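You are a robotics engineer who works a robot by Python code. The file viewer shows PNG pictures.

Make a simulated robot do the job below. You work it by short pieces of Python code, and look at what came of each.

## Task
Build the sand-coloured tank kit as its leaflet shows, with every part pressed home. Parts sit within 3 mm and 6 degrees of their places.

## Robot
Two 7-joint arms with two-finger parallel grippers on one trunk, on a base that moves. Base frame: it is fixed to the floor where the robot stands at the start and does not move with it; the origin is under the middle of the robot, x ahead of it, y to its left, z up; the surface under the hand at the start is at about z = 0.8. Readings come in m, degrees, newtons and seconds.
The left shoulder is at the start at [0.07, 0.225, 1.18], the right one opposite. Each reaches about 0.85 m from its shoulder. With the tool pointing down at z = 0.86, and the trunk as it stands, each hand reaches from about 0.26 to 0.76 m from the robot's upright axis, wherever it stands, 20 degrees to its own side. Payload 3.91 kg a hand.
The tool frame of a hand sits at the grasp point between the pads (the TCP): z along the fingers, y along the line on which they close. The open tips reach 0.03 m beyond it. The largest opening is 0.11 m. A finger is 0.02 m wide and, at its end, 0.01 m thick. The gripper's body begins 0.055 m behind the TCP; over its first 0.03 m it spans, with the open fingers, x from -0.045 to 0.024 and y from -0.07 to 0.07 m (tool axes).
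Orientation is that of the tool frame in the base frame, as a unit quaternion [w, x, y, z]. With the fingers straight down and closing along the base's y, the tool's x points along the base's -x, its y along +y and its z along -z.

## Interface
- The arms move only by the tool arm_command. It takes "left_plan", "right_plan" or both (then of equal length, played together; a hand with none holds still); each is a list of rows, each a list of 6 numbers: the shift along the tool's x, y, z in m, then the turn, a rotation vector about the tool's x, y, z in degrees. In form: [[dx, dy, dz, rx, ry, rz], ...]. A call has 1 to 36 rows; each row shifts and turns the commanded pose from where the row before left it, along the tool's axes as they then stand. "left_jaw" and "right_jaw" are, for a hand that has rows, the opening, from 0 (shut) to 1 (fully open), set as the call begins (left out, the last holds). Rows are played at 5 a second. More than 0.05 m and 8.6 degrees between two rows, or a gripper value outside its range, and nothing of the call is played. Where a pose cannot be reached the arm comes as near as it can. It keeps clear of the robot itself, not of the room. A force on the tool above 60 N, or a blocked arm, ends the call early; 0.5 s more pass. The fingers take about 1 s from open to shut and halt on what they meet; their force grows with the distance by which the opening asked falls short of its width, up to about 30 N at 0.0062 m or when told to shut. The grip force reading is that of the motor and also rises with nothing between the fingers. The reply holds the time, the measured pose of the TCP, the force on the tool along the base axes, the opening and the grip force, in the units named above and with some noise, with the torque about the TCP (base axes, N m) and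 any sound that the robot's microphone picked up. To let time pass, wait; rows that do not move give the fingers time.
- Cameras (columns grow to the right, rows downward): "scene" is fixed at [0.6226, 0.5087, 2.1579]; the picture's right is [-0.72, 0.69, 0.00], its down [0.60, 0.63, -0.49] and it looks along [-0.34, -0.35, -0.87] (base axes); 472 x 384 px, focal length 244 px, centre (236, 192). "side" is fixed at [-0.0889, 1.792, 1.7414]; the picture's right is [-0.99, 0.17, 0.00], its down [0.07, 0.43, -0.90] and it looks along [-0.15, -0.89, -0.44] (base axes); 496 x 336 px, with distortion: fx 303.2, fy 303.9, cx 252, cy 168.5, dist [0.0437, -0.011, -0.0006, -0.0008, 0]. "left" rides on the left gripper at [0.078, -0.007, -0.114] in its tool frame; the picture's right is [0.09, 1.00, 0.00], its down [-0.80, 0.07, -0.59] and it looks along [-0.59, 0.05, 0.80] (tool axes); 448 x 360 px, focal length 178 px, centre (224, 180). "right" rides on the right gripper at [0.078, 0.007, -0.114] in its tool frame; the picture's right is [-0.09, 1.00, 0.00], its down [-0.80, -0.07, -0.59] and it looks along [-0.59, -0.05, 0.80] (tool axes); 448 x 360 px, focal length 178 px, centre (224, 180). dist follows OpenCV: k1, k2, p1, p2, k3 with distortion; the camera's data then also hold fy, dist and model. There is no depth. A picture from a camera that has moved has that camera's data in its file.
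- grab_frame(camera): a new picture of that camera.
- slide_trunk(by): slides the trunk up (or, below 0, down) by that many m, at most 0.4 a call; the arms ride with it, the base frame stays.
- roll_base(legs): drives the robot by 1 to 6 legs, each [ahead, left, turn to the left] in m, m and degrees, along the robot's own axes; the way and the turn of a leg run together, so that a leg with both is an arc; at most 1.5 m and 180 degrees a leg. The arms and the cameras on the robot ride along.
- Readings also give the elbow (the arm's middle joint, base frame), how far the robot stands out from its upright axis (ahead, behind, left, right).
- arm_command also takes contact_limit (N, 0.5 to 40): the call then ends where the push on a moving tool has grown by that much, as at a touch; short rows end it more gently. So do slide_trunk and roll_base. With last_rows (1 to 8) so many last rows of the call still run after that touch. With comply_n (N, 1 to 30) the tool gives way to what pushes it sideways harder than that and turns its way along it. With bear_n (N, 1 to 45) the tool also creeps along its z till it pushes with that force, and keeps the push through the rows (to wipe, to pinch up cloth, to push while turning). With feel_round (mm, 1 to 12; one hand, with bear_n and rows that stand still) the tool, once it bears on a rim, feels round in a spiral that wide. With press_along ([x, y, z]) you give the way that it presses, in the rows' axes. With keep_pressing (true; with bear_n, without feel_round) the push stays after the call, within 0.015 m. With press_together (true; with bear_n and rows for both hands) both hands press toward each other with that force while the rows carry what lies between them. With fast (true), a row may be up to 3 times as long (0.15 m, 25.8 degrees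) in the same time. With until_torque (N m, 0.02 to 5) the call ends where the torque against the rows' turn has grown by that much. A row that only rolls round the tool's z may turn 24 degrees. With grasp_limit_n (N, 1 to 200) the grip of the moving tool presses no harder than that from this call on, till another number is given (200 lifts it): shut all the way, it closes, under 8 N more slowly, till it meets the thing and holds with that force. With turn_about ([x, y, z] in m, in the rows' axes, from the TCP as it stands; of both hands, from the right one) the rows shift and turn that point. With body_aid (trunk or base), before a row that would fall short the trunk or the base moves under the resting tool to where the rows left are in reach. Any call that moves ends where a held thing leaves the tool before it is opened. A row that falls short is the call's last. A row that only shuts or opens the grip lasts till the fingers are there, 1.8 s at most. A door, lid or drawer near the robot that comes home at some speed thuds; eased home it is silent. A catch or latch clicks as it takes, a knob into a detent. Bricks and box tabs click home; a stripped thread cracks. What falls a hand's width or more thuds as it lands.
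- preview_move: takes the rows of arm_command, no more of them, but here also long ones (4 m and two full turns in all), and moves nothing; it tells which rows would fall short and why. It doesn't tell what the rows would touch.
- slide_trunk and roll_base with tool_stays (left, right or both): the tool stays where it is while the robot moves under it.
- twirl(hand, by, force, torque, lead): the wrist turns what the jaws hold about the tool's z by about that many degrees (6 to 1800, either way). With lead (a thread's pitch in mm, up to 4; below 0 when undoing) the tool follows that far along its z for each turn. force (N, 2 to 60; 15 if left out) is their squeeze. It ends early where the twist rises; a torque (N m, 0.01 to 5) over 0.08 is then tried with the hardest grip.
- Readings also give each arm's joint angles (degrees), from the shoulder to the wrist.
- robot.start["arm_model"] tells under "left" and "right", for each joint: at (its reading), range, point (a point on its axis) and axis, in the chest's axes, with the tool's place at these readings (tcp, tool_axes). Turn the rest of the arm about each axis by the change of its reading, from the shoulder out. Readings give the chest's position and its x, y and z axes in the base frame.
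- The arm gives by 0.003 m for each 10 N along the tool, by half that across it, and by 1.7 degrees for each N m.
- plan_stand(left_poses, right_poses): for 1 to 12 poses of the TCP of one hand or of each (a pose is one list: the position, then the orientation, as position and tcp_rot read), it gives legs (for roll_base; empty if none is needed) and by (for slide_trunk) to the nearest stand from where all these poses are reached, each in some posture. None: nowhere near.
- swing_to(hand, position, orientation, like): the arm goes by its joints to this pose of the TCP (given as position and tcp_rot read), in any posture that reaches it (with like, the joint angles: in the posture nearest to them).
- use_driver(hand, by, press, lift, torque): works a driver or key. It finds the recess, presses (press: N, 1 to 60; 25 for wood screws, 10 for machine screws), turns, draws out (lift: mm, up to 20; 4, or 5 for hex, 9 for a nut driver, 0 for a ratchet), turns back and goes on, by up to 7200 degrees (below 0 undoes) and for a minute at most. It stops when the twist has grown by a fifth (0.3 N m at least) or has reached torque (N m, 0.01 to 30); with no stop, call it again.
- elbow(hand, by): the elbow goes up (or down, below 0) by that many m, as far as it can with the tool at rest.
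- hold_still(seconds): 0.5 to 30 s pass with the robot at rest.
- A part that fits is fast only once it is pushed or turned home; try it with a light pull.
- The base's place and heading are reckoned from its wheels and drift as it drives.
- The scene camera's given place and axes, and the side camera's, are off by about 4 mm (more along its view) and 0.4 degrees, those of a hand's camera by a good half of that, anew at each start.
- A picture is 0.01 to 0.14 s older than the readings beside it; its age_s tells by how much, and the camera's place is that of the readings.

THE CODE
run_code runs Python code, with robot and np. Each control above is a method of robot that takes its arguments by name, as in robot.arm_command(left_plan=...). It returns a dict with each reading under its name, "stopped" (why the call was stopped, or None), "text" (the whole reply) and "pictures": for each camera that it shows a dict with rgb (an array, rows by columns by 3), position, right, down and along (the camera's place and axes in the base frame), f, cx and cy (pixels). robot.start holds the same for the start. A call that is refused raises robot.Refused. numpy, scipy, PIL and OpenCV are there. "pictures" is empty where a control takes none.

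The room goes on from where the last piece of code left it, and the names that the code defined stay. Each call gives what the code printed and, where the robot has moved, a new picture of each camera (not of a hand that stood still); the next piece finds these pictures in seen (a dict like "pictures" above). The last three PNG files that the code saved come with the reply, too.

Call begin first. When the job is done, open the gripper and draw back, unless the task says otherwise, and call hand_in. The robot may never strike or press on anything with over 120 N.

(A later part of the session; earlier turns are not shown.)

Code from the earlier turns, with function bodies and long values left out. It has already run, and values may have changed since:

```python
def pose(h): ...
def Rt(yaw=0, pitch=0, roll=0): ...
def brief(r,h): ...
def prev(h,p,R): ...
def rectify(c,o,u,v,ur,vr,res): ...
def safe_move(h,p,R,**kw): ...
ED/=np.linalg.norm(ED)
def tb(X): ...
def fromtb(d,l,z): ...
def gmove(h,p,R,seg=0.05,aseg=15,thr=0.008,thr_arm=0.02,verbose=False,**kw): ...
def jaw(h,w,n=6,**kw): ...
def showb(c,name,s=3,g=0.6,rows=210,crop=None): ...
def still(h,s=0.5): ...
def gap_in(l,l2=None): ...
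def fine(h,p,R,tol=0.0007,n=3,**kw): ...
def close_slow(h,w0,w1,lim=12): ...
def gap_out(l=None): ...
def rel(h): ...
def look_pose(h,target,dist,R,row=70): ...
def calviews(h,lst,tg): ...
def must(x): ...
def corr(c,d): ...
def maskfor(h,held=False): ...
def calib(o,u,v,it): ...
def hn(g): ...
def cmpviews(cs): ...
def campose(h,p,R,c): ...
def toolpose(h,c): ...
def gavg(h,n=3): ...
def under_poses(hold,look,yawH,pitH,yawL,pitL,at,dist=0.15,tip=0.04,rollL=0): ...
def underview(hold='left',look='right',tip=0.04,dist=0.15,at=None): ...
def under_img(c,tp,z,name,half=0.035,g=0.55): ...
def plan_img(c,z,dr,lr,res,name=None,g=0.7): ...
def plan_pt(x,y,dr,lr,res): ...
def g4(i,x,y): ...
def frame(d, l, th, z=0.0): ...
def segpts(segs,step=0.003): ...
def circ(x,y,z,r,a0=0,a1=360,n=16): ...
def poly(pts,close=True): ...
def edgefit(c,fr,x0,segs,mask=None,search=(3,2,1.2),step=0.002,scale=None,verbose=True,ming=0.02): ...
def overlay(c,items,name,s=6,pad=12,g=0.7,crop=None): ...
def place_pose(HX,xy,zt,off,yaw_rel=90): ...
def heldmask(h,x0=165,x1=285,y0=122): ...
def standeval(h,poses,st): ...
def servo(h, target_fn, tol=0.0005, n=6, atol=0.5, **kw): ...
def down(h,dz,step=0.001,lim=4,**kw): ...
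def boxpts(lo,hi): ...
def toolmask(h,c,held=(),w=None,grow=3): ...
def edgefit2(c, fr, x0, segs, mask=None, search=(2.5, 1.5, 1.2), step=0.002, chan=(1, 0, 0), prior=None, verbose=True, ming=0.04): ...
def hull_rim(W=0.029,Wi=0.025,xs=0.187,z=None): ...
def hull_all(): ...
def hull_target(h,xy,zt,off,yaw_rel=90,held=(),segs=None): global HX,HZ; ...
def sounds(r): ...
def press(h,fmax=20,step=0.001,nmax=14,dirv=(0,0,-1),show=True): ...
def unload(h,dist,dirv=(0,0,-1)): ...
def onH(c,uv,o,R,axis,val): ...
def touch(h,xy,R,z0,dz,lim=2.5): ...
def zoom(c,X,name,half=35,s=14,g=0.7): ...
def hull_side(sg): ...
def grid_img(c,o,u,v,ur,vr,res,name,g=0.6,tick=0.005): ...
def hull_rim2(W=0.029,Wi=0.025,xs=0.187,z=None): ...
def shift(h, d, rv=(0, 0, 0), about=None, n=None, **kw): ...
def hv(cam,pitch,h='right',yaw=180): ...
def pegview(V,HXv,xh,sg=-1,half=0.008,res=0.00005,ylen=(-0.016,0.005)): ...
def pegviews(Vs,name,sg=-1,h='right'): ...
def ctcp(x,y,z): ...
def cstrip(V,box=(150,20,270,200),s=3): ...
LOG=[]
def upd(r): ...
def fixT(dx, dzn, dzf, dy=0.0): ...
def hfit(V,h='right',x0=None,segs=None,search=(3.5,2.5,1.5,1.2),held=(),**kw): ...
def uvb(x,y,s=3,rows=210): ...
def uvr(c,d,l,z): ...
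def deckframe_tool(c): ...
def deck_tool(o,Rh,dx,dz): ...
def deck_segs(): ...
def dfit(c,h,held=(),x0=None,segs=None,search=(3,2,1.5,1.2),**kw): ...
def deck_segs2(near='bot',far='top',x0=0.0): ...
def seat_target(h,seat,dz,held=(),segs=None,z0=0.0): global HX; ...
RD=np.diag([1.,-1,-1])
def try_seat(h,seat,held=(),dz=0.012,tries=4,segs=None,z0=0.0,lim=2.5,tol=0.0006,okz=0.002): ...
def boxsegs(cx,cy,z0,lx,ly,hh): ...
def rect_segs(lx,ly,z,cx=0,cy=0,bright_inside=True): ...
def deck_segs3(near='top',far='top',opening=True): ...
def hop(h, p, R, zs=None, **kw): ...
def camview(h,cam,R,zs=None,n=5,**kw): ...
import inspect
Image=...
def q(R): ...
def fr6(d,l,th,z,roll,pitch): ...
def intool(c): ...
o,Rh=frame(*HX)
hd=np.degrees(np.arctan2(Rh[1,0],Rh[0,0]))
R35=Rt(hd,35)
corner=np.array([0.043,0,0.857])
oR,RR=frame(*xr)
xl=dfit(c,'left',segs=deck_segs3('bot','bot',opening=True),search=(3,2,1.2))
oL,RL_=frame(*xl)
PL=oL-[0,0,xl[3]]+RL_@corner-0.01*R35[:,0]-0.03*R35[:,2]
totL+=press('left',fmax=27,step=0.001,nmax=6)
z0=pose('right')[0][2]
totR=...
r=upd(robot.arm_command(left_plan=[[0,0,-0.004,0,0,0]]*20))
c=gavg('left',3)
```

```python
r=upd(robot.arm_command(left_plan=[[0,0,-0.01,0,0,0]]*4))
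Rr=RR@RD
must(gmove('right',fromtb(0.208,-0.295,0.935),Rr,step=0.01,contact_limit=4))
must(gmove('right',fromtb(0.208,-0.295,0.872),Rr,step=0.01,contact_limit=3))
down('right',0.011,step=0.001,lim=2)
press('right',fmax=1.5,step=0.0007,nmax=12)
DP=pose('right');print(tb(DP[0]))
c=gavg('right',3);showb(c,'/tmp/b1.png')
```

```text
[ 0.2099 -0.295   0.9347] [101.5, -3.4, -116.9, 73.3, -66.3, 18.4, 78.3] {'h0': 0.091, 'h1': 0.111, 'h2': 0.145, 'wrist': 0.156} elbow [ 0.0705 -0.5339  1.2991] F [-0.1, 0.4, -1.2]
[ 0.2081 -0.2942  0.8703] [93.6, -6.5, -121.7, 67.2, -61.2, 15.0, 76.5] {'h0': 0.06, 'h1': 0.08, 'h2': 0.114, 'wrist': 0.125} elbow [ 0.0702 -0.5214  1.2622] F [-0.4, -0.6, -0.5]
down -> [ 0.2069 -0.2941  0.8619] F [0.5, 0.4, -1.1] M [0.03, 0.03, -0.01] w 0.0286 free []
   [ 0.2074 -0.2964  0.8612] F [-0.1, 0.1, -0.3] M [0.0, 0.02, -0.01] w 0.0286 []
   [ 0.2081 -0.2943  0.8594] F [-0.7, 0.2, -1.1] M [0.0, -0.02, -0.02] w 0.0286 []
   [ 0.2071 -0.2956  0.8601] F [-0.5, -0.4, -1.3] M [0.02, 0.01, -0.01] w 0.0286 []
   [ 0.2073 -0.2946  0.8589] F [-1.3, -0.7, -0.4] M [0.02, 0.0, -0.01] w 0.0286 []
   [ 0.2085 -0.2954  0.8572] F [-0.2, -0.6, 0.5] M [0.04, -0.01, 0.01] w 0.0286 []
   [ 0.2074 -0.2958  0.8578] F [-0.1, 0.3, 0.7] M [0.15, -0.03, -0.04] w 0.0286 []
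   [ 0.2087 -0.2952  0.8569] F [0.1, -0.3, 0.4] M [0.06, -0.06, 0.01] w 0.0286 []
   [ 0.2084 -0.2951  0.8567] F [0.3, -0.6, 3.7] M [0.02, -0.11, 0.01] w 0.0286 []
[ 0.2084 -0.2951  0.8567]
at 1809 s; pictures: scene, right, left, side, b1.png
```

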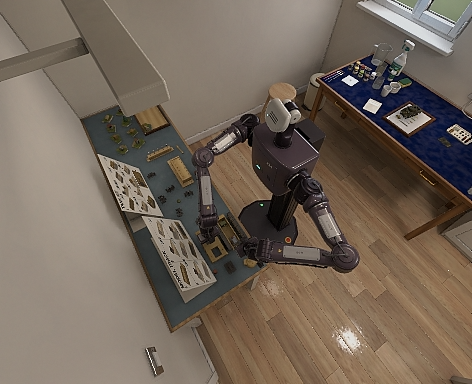

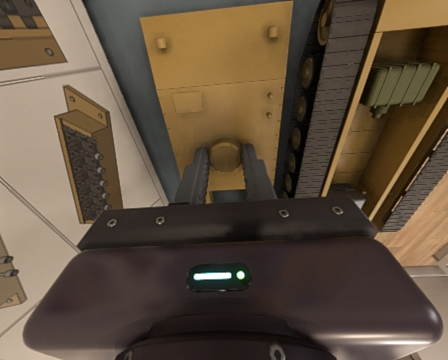

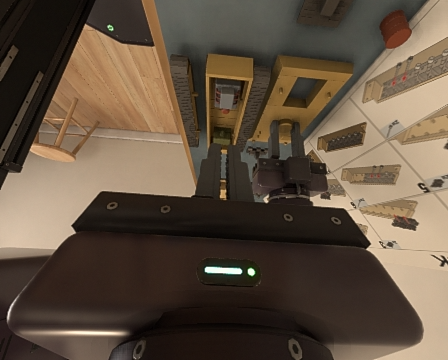

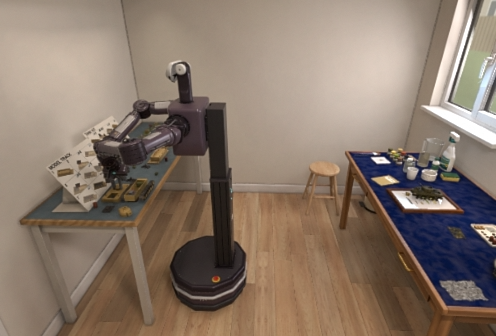

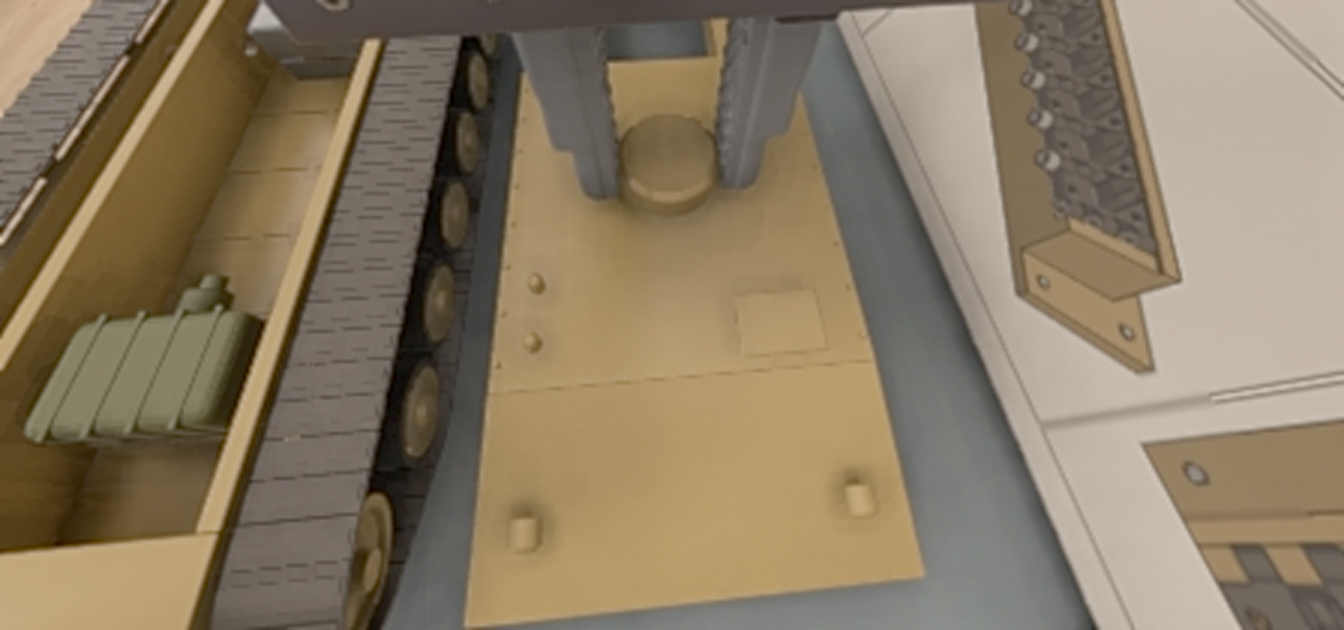

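```python
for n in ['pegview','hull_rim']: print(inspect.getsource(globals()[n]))
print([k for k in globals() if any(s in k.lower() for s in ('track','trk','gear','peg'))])
shift('right',(0,0,0.0007))
jaw('right',0.046)
shift('right',(0,0,0.02),step=0.003)
V0=camview('right',o+Rh@[0.22,-0.035,1.03],Rt(hd+180,10),zs=0.95)
x=hfit(V0,'right')
overlay(V0,[(frame(*x),hull_all(),(255,0,0))],'/tmp/o1.png',s=5,g=0.55,pad=35)
```

```text
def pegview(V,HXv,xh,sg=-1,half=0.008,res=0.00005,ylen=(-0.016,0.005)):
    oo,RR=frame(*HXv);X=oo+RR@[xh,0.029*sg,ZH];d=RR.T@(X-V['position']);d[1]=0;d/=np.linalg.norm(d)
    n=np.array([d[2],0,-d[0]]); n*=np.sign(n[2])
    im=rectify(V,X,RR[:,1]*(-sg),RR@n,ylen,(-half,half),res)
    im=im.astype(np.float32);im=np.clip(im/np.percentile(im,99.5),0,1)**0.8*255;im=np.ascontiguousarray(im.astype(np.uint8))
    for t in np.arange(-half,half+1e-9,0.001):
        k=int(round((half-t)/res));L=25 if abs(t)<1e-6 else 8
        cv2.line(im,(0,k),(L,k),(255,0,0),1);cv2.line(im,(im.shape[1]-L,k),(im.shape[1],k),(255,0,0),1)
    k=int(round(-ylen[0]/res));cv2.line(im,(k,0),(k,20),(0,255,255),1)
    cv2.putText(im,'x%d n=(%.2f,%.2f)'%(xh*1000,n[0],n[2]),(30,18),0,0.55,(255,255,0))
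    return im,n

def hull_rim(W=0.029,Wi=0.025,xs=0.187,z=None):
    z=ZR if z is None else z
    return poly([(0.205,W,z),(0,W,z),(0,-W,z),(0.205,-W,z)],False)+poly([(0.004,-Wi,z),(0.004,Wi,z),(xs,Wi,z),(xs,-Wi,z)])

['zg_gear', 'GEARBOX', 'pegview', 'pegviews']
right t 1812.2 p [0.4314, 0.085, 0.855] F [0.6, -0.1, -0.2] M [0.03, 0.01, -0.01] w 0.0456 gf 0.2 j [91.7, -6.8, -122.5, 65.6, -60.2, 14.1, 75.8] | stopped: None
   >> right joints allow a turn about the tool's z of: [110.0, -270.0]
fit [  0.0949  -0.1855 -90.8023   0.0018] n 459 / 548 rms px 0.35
at 1818 s; pictures: scene, right, side, o1.png
```

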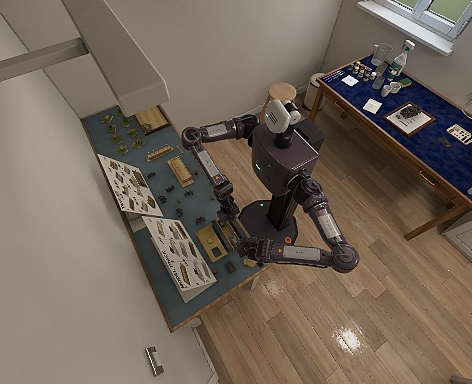

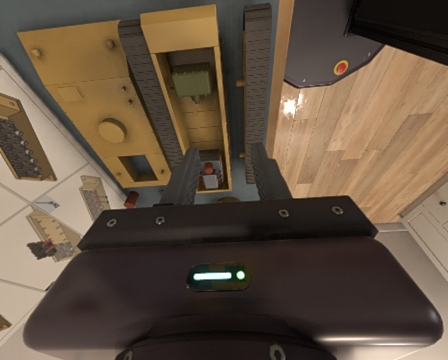

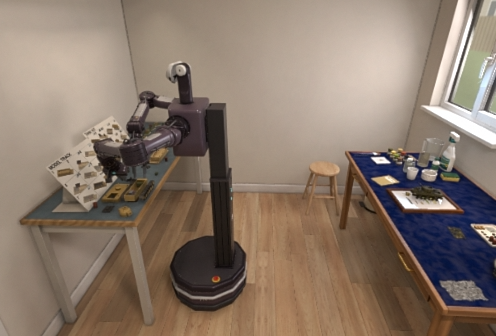

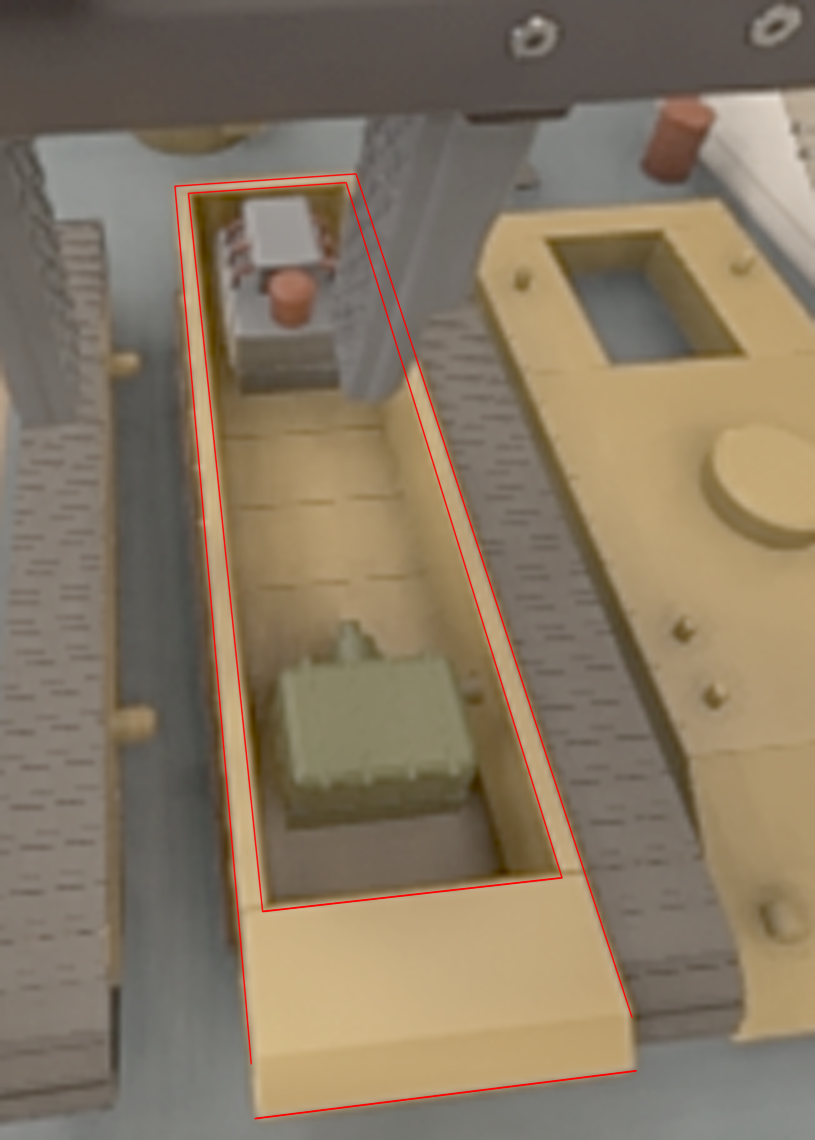

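```python
HX=x[:3].copy();o,Rh=frame(*HX);hd=np.degrees(np.arctan2(Rh[1,0],Rh[0,0]));oR,RR=o.copy(),Rh.copy()
grid_img(V0,o+[0,0,0.8316],Rh[:,0],Rh[:,1],(-0.015,0.225),(-0.085,-0.015),0.00018,'/tmp/g1.png')
RC=Rt(hd+180,18)
jaw('right',0.014)
hop('right',ctcp(0.105,-0.027,0.860),RC,zs=0.93)
fine('right',ctcp(0.105,-0.027,0.860),RC)
down('right',0.020,step=0.002,lim=2.5)
c=gavg('right',3);showb(c,'/tmp/b1.png')
```

```text
right t 1820.0 p [0.2918, 0.1051, 0.9309] F [0.1, 1.0, -0.1] M [-0.02, -0.01, -0.02] w 0.0135 gf 0.1 j [98.0, 14.1, -109.1, 111.4, -61.0, -0.4, 96.7] | stopped: None
   >> right joints allow a turn about the tool's z of: [80.0, -290.0]
  at [ 0.0669 -0.2999  0.889 ] err [ 0.5 -0.6  0.5] [-0.2 -0.2 -0. ]
down -> [ 0.0664 -0.2994  0.8681] F [0.6, -0.3, 0.7] M [-0.01, 0.03, 0.01] w 0.0135 free []
at 1827 s; pictures: scene, right, side, g1.png, b1.png
```

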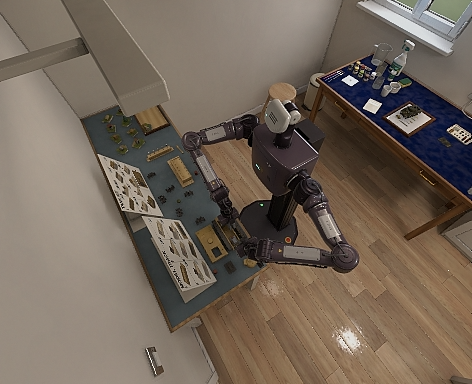

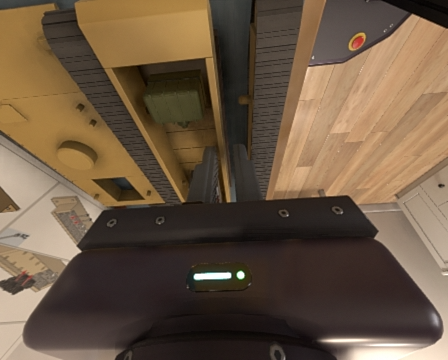

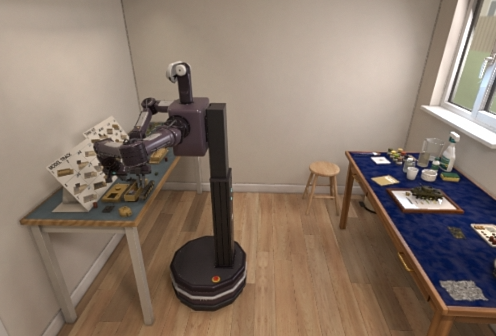

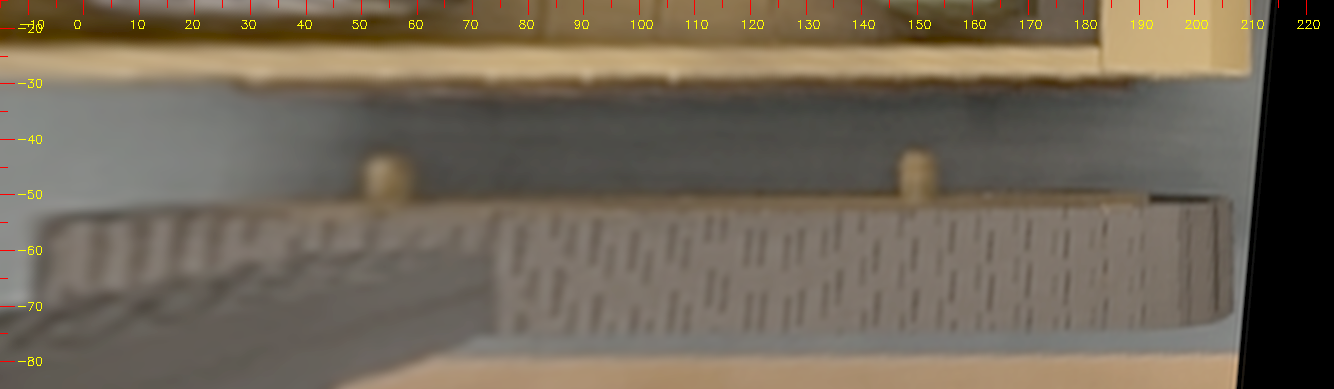

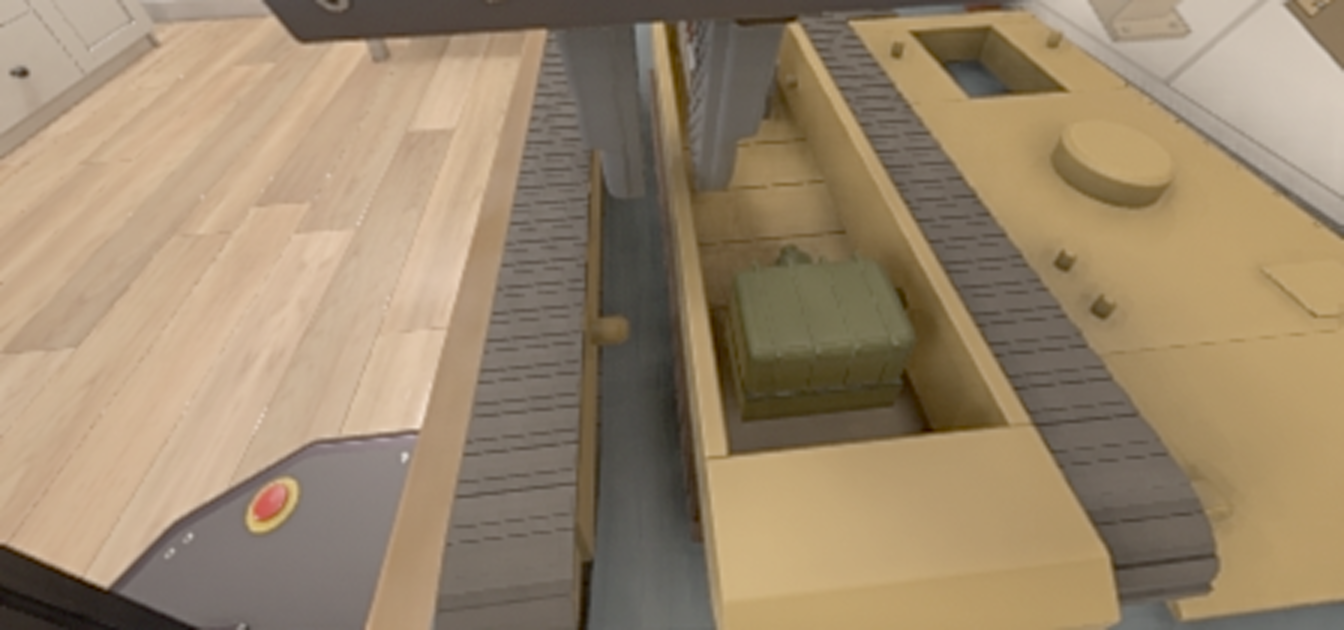

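```python
jaw('right',0.0,n=8,grasp_limit_n=10)
shift('right',ED*0.0048,(0,0,0.6),step=0.0007,astep=0.2)
still('right')
jaw('right',0.014)
shift('right',(0,0,0.03),step=0.003)
jaw('right',0.056)
V1=hv((0.235,-0.06,0.992),15)
x=hfit(V1,'right',x0=[0.0985,-0.1855,-90.3,0.0015],search=(5,3,2,1.2))
overlay(V1,[(frame(*x),hull_all(),(255,0,0))],'/tmp/o1.png',s=4,g=0.55,pad=35)
```

```text
right t 1829.4 p [0.2927, 0.1105, 0.8683] F [0.0, 0.4, 0.3] M [-0.08, 0.04, -0.01] w 0.0034 gf 10.3 j [89.3, 17.5, -115.0, 108.7, -48.0, -8.1, 87.3] | stopped: None
   >> right joints allow a turn about the tool's z of: [100.0, -280.0]
  still right [ 0.0709 -0.2986  0.8688] F [-0.4, 0.3, 0.7] M [0.01, 0.04, -0.03] w 0.0034
right t 1833.5 p [0.2972, 0.1099, 0.8697] F [0.9, -0.1, 0.0] M [-0.01, -0.02, -0.02] w 0.0136 gf 0.1 j [89.4, 17.3, -114.9, 107.7, -48.1, -7.0, 86.4] | stopped: None
   >> right joints allow a turn about the tool's z of: [100.0, -280.0]
right t 1837.8 p [0.2977, 0.1102, 0.899] F [0.4, 0.0, 0.1] M [-0.01, 0.0, 0.0] w 0.056 gf 0.1 j [92.2, 18.8, -111.9, 110.6, -51.1, -5.1, 88.6] | stopped: None
   >> right joints allow a turn about the tool's z of: [90.0, -280.0]
fit [  0.0976  -0.1847 -90.4491   0.0003] n 376 / 548 rms px 0.19
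at 1839 s; pictures: scene, right, side, o1.png
```

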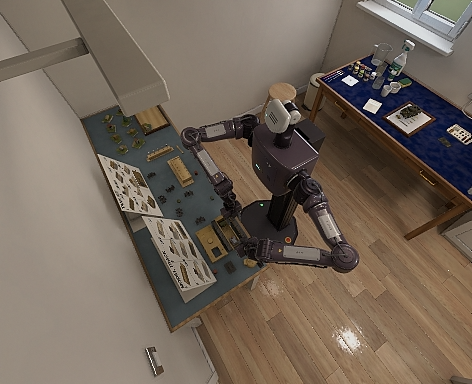

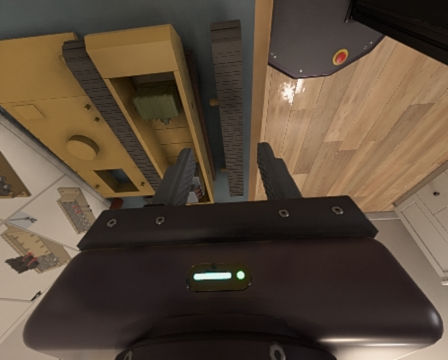

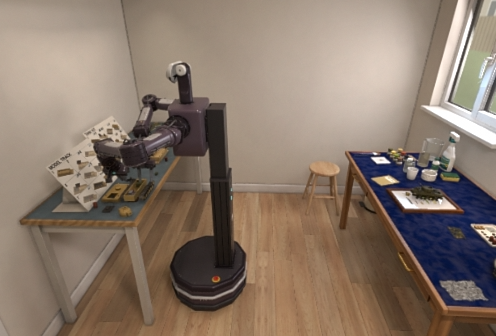

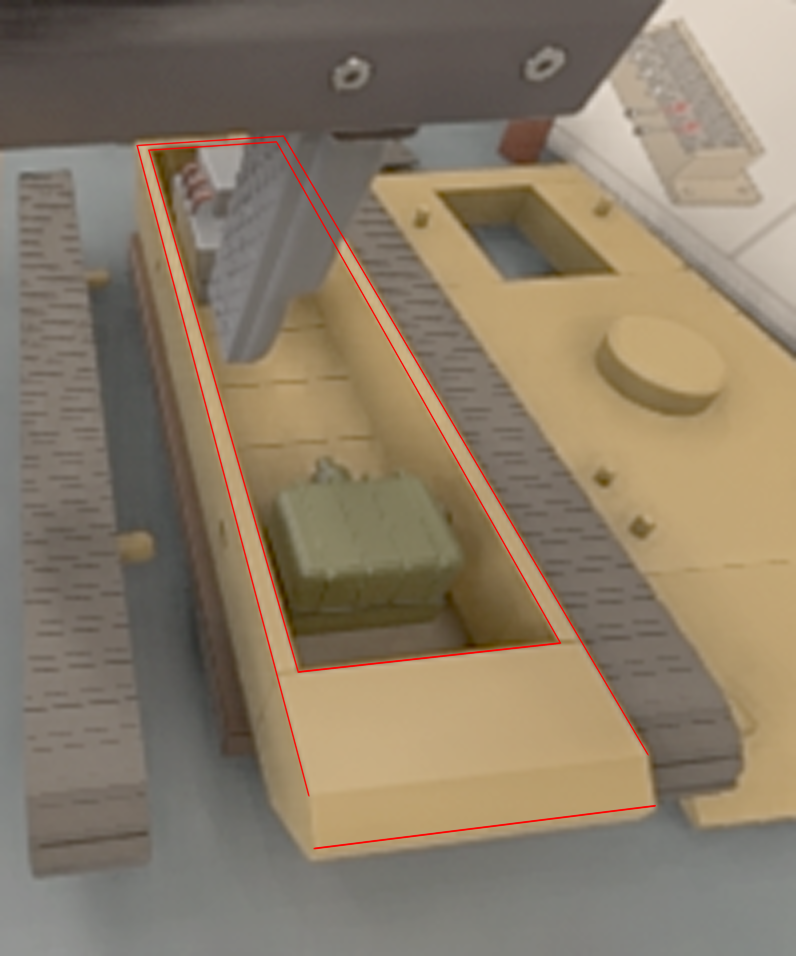

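```python
HX=x[:3].copy();o,Rh=frame(*HX);hd=np.degrees(np.arctan2(Rh[1,0],Rh[0,0]))
grid_img(V1,o+[0,0,0.846],Rh[:,0],Rh[:,1],(-0.015,0.225),(-0.09,-0.02),0.00018,'/tmp/g1.png')
R35=Rt(hd,35)
jaw('left',0.036)
PT=o+Rh@[-0.0117,-0.0655,0.8441]
must(gmove('left',PT-0.03*R35[:,2]+[0,0,0.07],R35))
upd(robot.hold_still(seconds=0.5))
c=gavg('left',4);showb(c,'/tmp/b1.png')
xl=hfit(c,'left',segs=hull_rim())
oL,RL_=frame(*xl)
grid_img(c,oL+[0,0,0.846],RL_[:,0],RL_[:,1],(-0.025,0.12),(-0.09,-0.02),0.00012,'/tmp/g2.png')
```

```text
left t 1840.9 p [0.3517, 0.254, 0.987] F [0.5, 0.8, 0.3] M [0.02, -0.03, 0.03] w 0.0352 gf 0.1 j [105.2, 78.2, -114.8, 123.6, -54.2, 21.4, 48.4] | stopped: None
   >> left joints allow a turn about the tool's z of: [220.0, -120.0]
[ 0.0329 -0.1556  0.94  ] [97.8, 84.6, -118.7, 131.5, -49.2, 11.9, 44.7] {'h0': 0.235, 'h1': 0.249, 'h3': 0.287, 'h2': 0.29} elbow [-0.1715  0.1783  1.2462] F [-0.1, -0.7, 0.1]
fit [  0.0991  -0.1833 -90.2469   0.0025] n 319 / 465 rms px 0.13
at 1843 s; pictures: scene, left, side, g1.png, b1.png, g2.png
```

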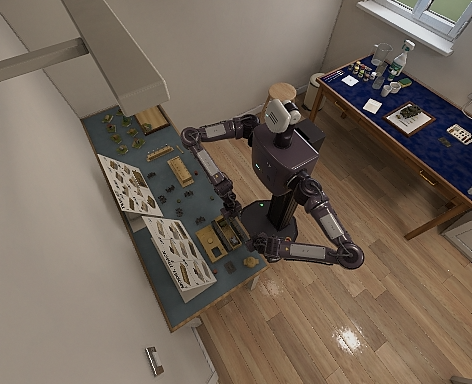

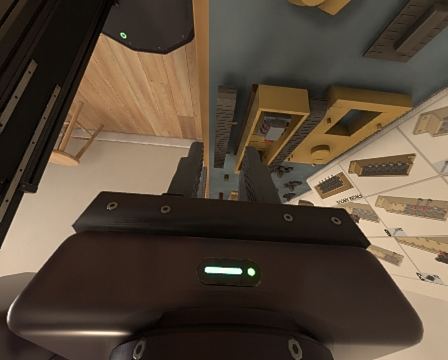

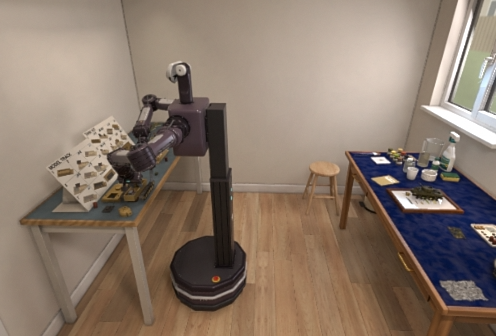

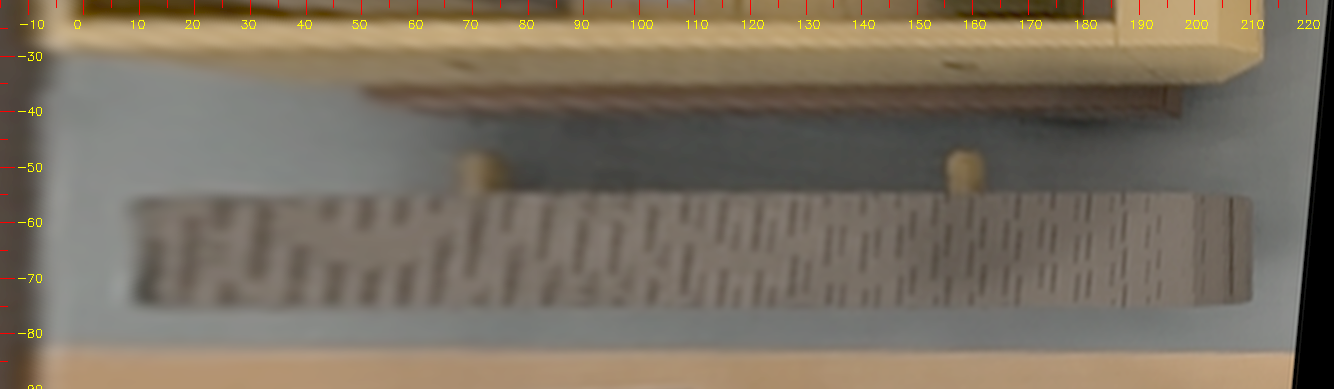

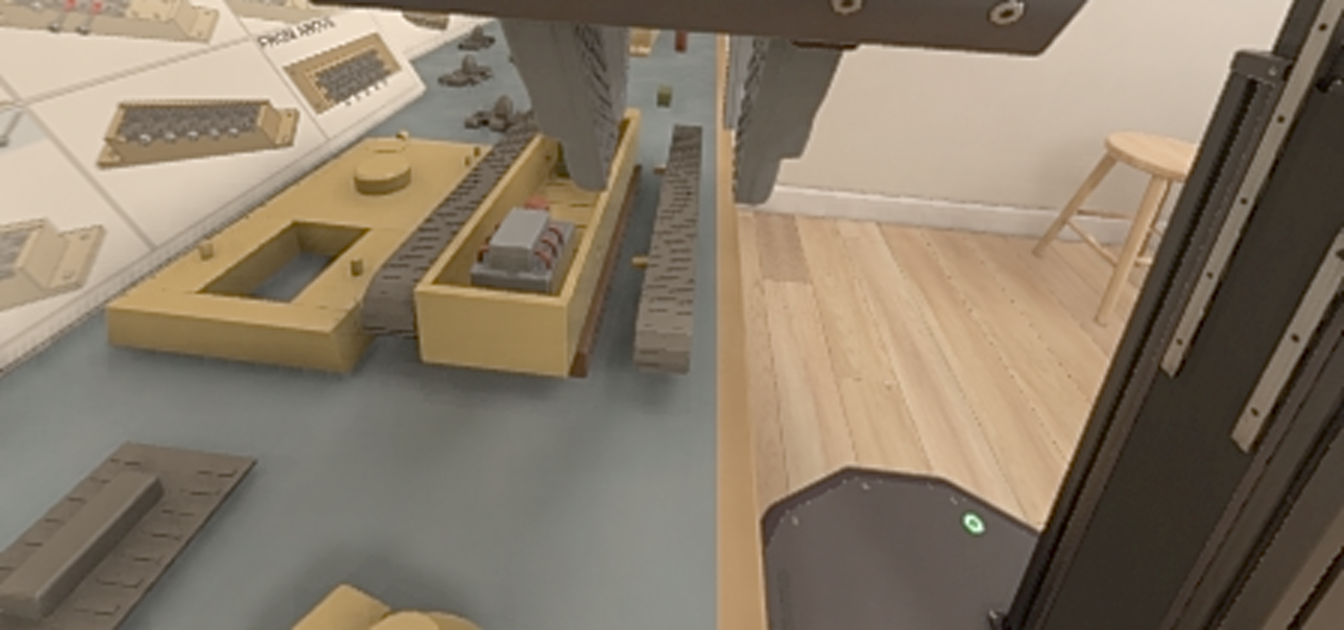

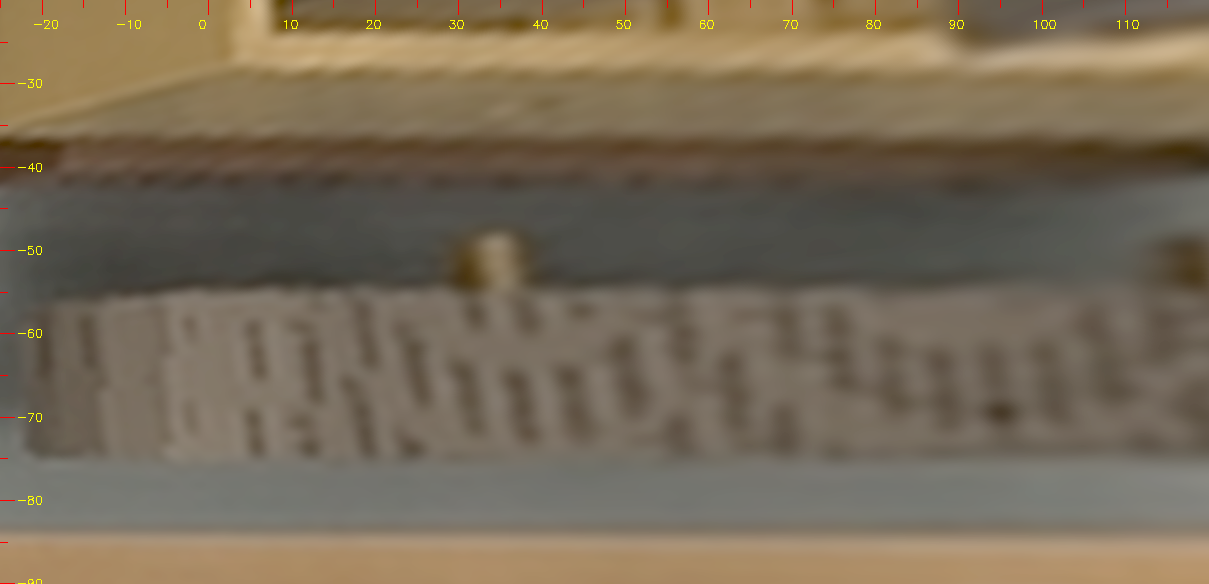

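```python
jaw('left',0.032)
oL0=oL-[0,0,xl[3]]
R35=Rt(np.degrees(np.arctan2(RL_[1,0],RL_[0,0]))-0.1,35)
PT=oL0+RL_@[-0.0117-0.001,-0.0648,0.8441]
must(safe_move('left',PT-0.03*R35[:,2]+[0,0,0.012],R35,quiet=True,step=0.008,contact_limit=3))
fine('left',PT-0.03*R35[:,2]+[0,0,0.012],R35)
c=gavg('left',3);showb(c,'/tmp/b1.png')
r=must(safe_move('left',PT,R35,quiet=True,step=0.003,contact_limit=2.5))
fine('left',PT,R35,contact_limit=3)
c=gavg('left',3);showb(c,'/tmp/b2.png')
```

```text
left t 1844.7 p [0.2898, 0.2587, 0.9395] F [0.6, 0.0, -0.2] M [-0.01, -0.01, 0.07] w 0.0317 gf 0.0 j [97.7, 84.8, -118.7, 131.5, -49.2, 12.0, 44.6] | stopped: None
   >> left joints allow a turn about the tool's z of: [210.0, -120.0]
  at [ 0.0368 -0.1546  0.8797] err [ 1.9 -1.9 -1. ] [0.1 0.1 0.2]
  at [ 0.0335 -0.1704  0.8432] err [-0.9  0.1 -0.9] [-0.1 -0.5  0.2]
at 1855 s; pictures: scene, left, side, b1.png, b2.png
```

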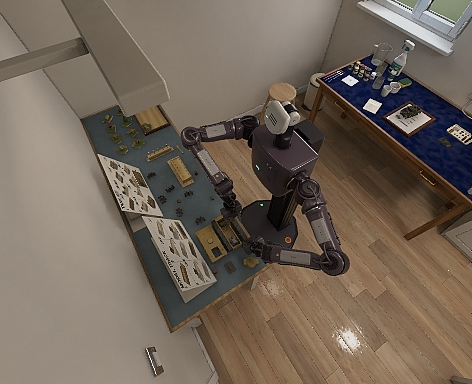

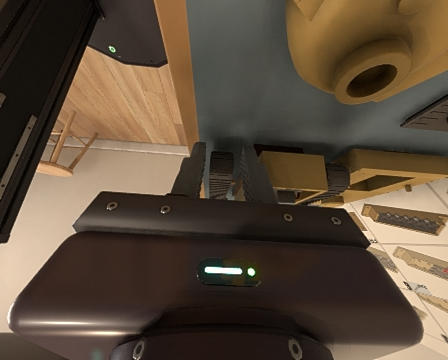

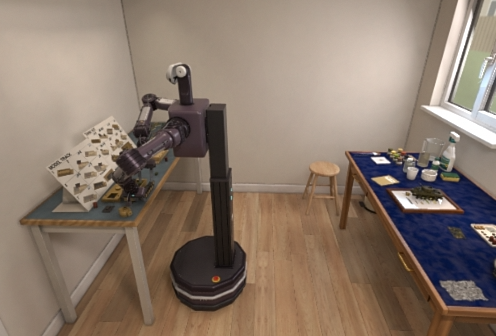

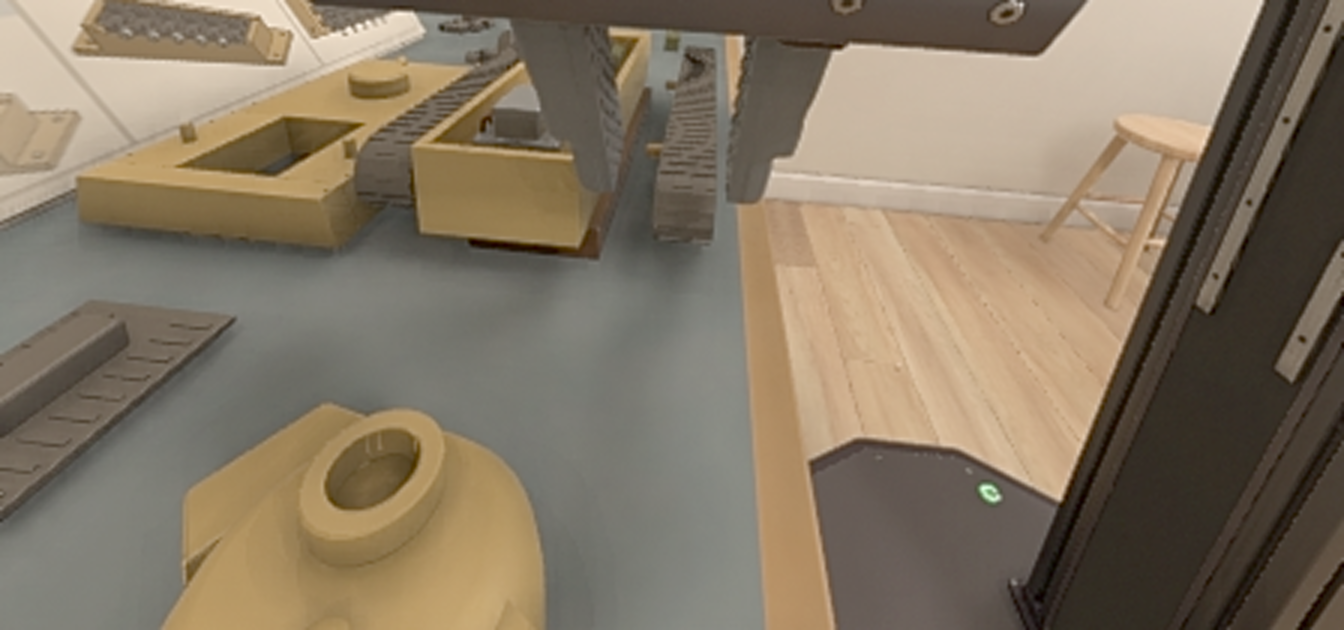

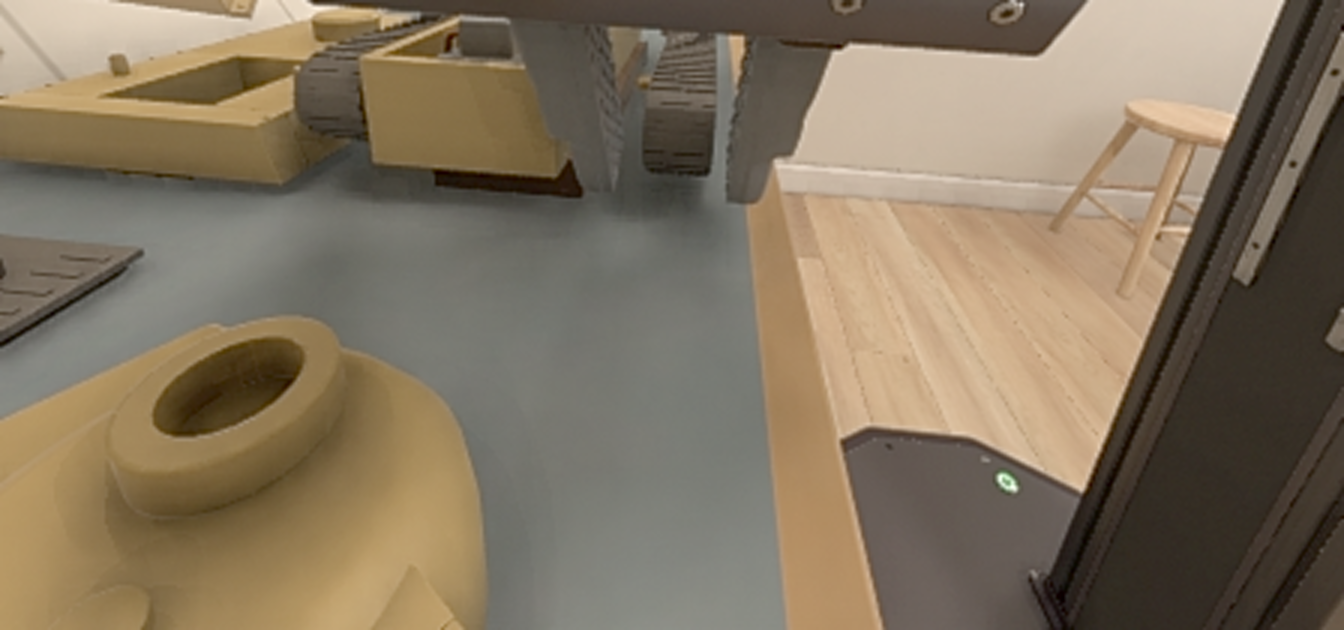

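```python
jaw('left',0.0,n=8,grasp_limit_n=10)
jaw('left',0.0,n=4,grasp_limit_n=200)
shift('left',(0,0,0.004),step=0.001)
still('left')
shift('left',Rh[:,1]*0.011,step=0.001,contact_limit=3)
still('left')
V1=hv((0.235,-0.06,0.992),15)
V2=hv((0.30,-0.055,0.915),50)
pegviews([V1,V2],'/tmp/p.png')
showb(V2,'/tmp/b1.png')
grid_img(V1,frame(*V1['hx'])[0]+[0,0,0.848],Rh[:,0],Rh[:,1],(-0.015,0.225),(-0.08,-0.015),0.00018,'/tmp/g1.png')
```

```text
left t 1857.9 p [0.2876, 0.2437, 0.8433] F [-0.2, -0.3, -0.3] M [0.06, 0.0, -0.02] w 0.0203 gf 7.9 j [83.8, 74.0, -123.5, 121.9, -32.7, 5.6, 38.8] | stopped: None
   >> left joints allow a turn about the tool's z of: [210.0, -130.0]
left t 1858.8 p [0.2874, 0.2441, 0.8431] F [0.0, 0.4, 0.8] M [-0.04, -0.01, 0.05] w 0.0197 gf 28.5 j [83.6, 74.1, -123.5, 122.0, -32.6, 5.6, 38.5] | stopped: None
   >> left joints allow a turn about the tool's z of: [210.0, -130.0]
  still left [ 0.0343 -0.1681  0.849 ] F [0.3, -0.4, -0.5] M [0.06, -0.02, -0.01] w 0.0197
  still left [ 0.0438 -0.1697  0.8483] F [0.2, -0.3, -0.2] M [0.05, -0.01, 0.0] w 0.0197
fit [  0.0972  -0.1843 -90.3484  -0.0004] n 353 / 548 rms px 0.17
fit [  0.0972  -0.1854 -90.3006  -0.0012] n 470 / 548 rms px 0.33
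at 1867 s; pictures: scene, right, left, side, p.png, b1.png, g1.png
```

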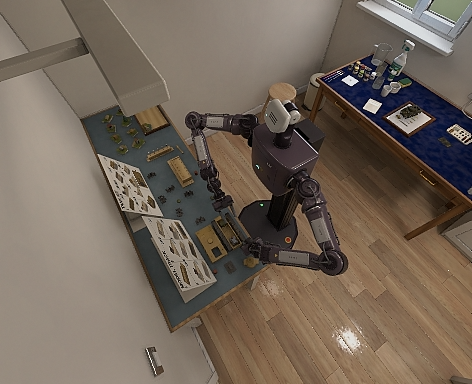

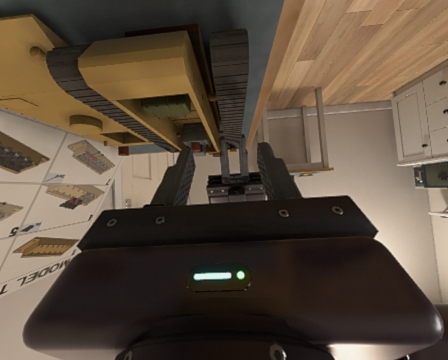

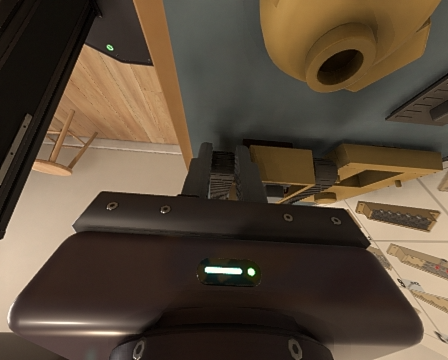

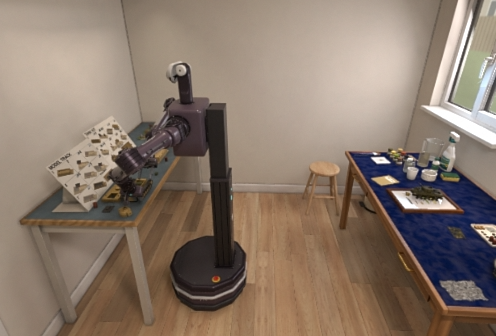

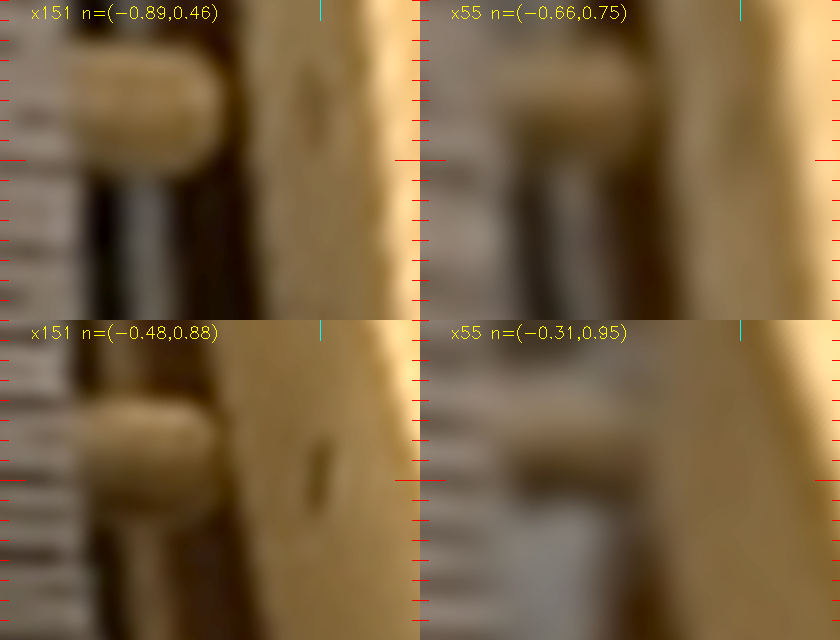

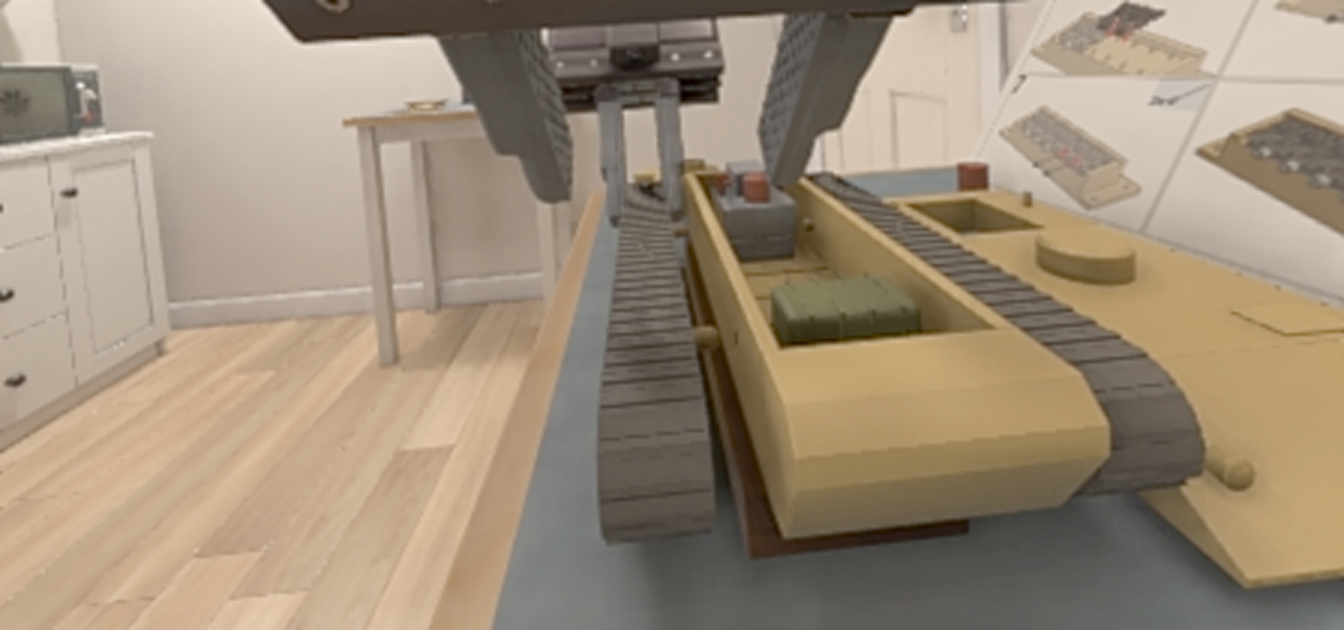

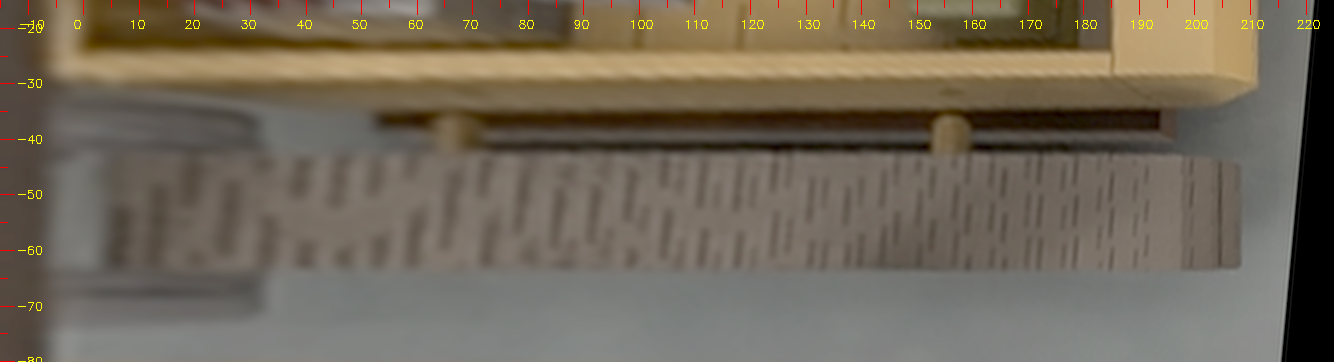

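```python
V3=hv((0.22,-0.075,0.992),15)
V4=hv((0.17,-0.075,0.992),15)
V5=hv((0.30,-0.068,0.915),50)
pegviews([V3,V4,V5],'/tmp/p.png')
ims=[]
for V in (V1,V3,V4):
    oo,R_=frame(*V['hx'])
    im=rectify(V,oo+R_@[0.151,-0.029,0.8336],R_[:,0],R_[:,2],(-0.02,0.02),(-0.02,0.02),0.0001)
    ims.append((255*(im/255.)**0.6).astype(np.uint8))
Image.fromarray(np.hstack(ims)).save('/tmp/h.png')
zoom(V3,o+Rh@[0.151,-0.03,0.8336],'/tmp/z1.png',half=25,s=14)
```

```text
fit [  0.0991  -0.1835 -90.4463   0.0001] n 333 / 548 rms px 0.17
fit [  0.0991  -0.1818 -90.4256   0.0003] n 273 / 548 rms px 0.14
fit [  0.0973  -0.1844 -90.265    0.0008] n 494 / 548 rms px 0.31
at 1872 s; pictures: scene, right, side, p.png, h.png, z1.png
```

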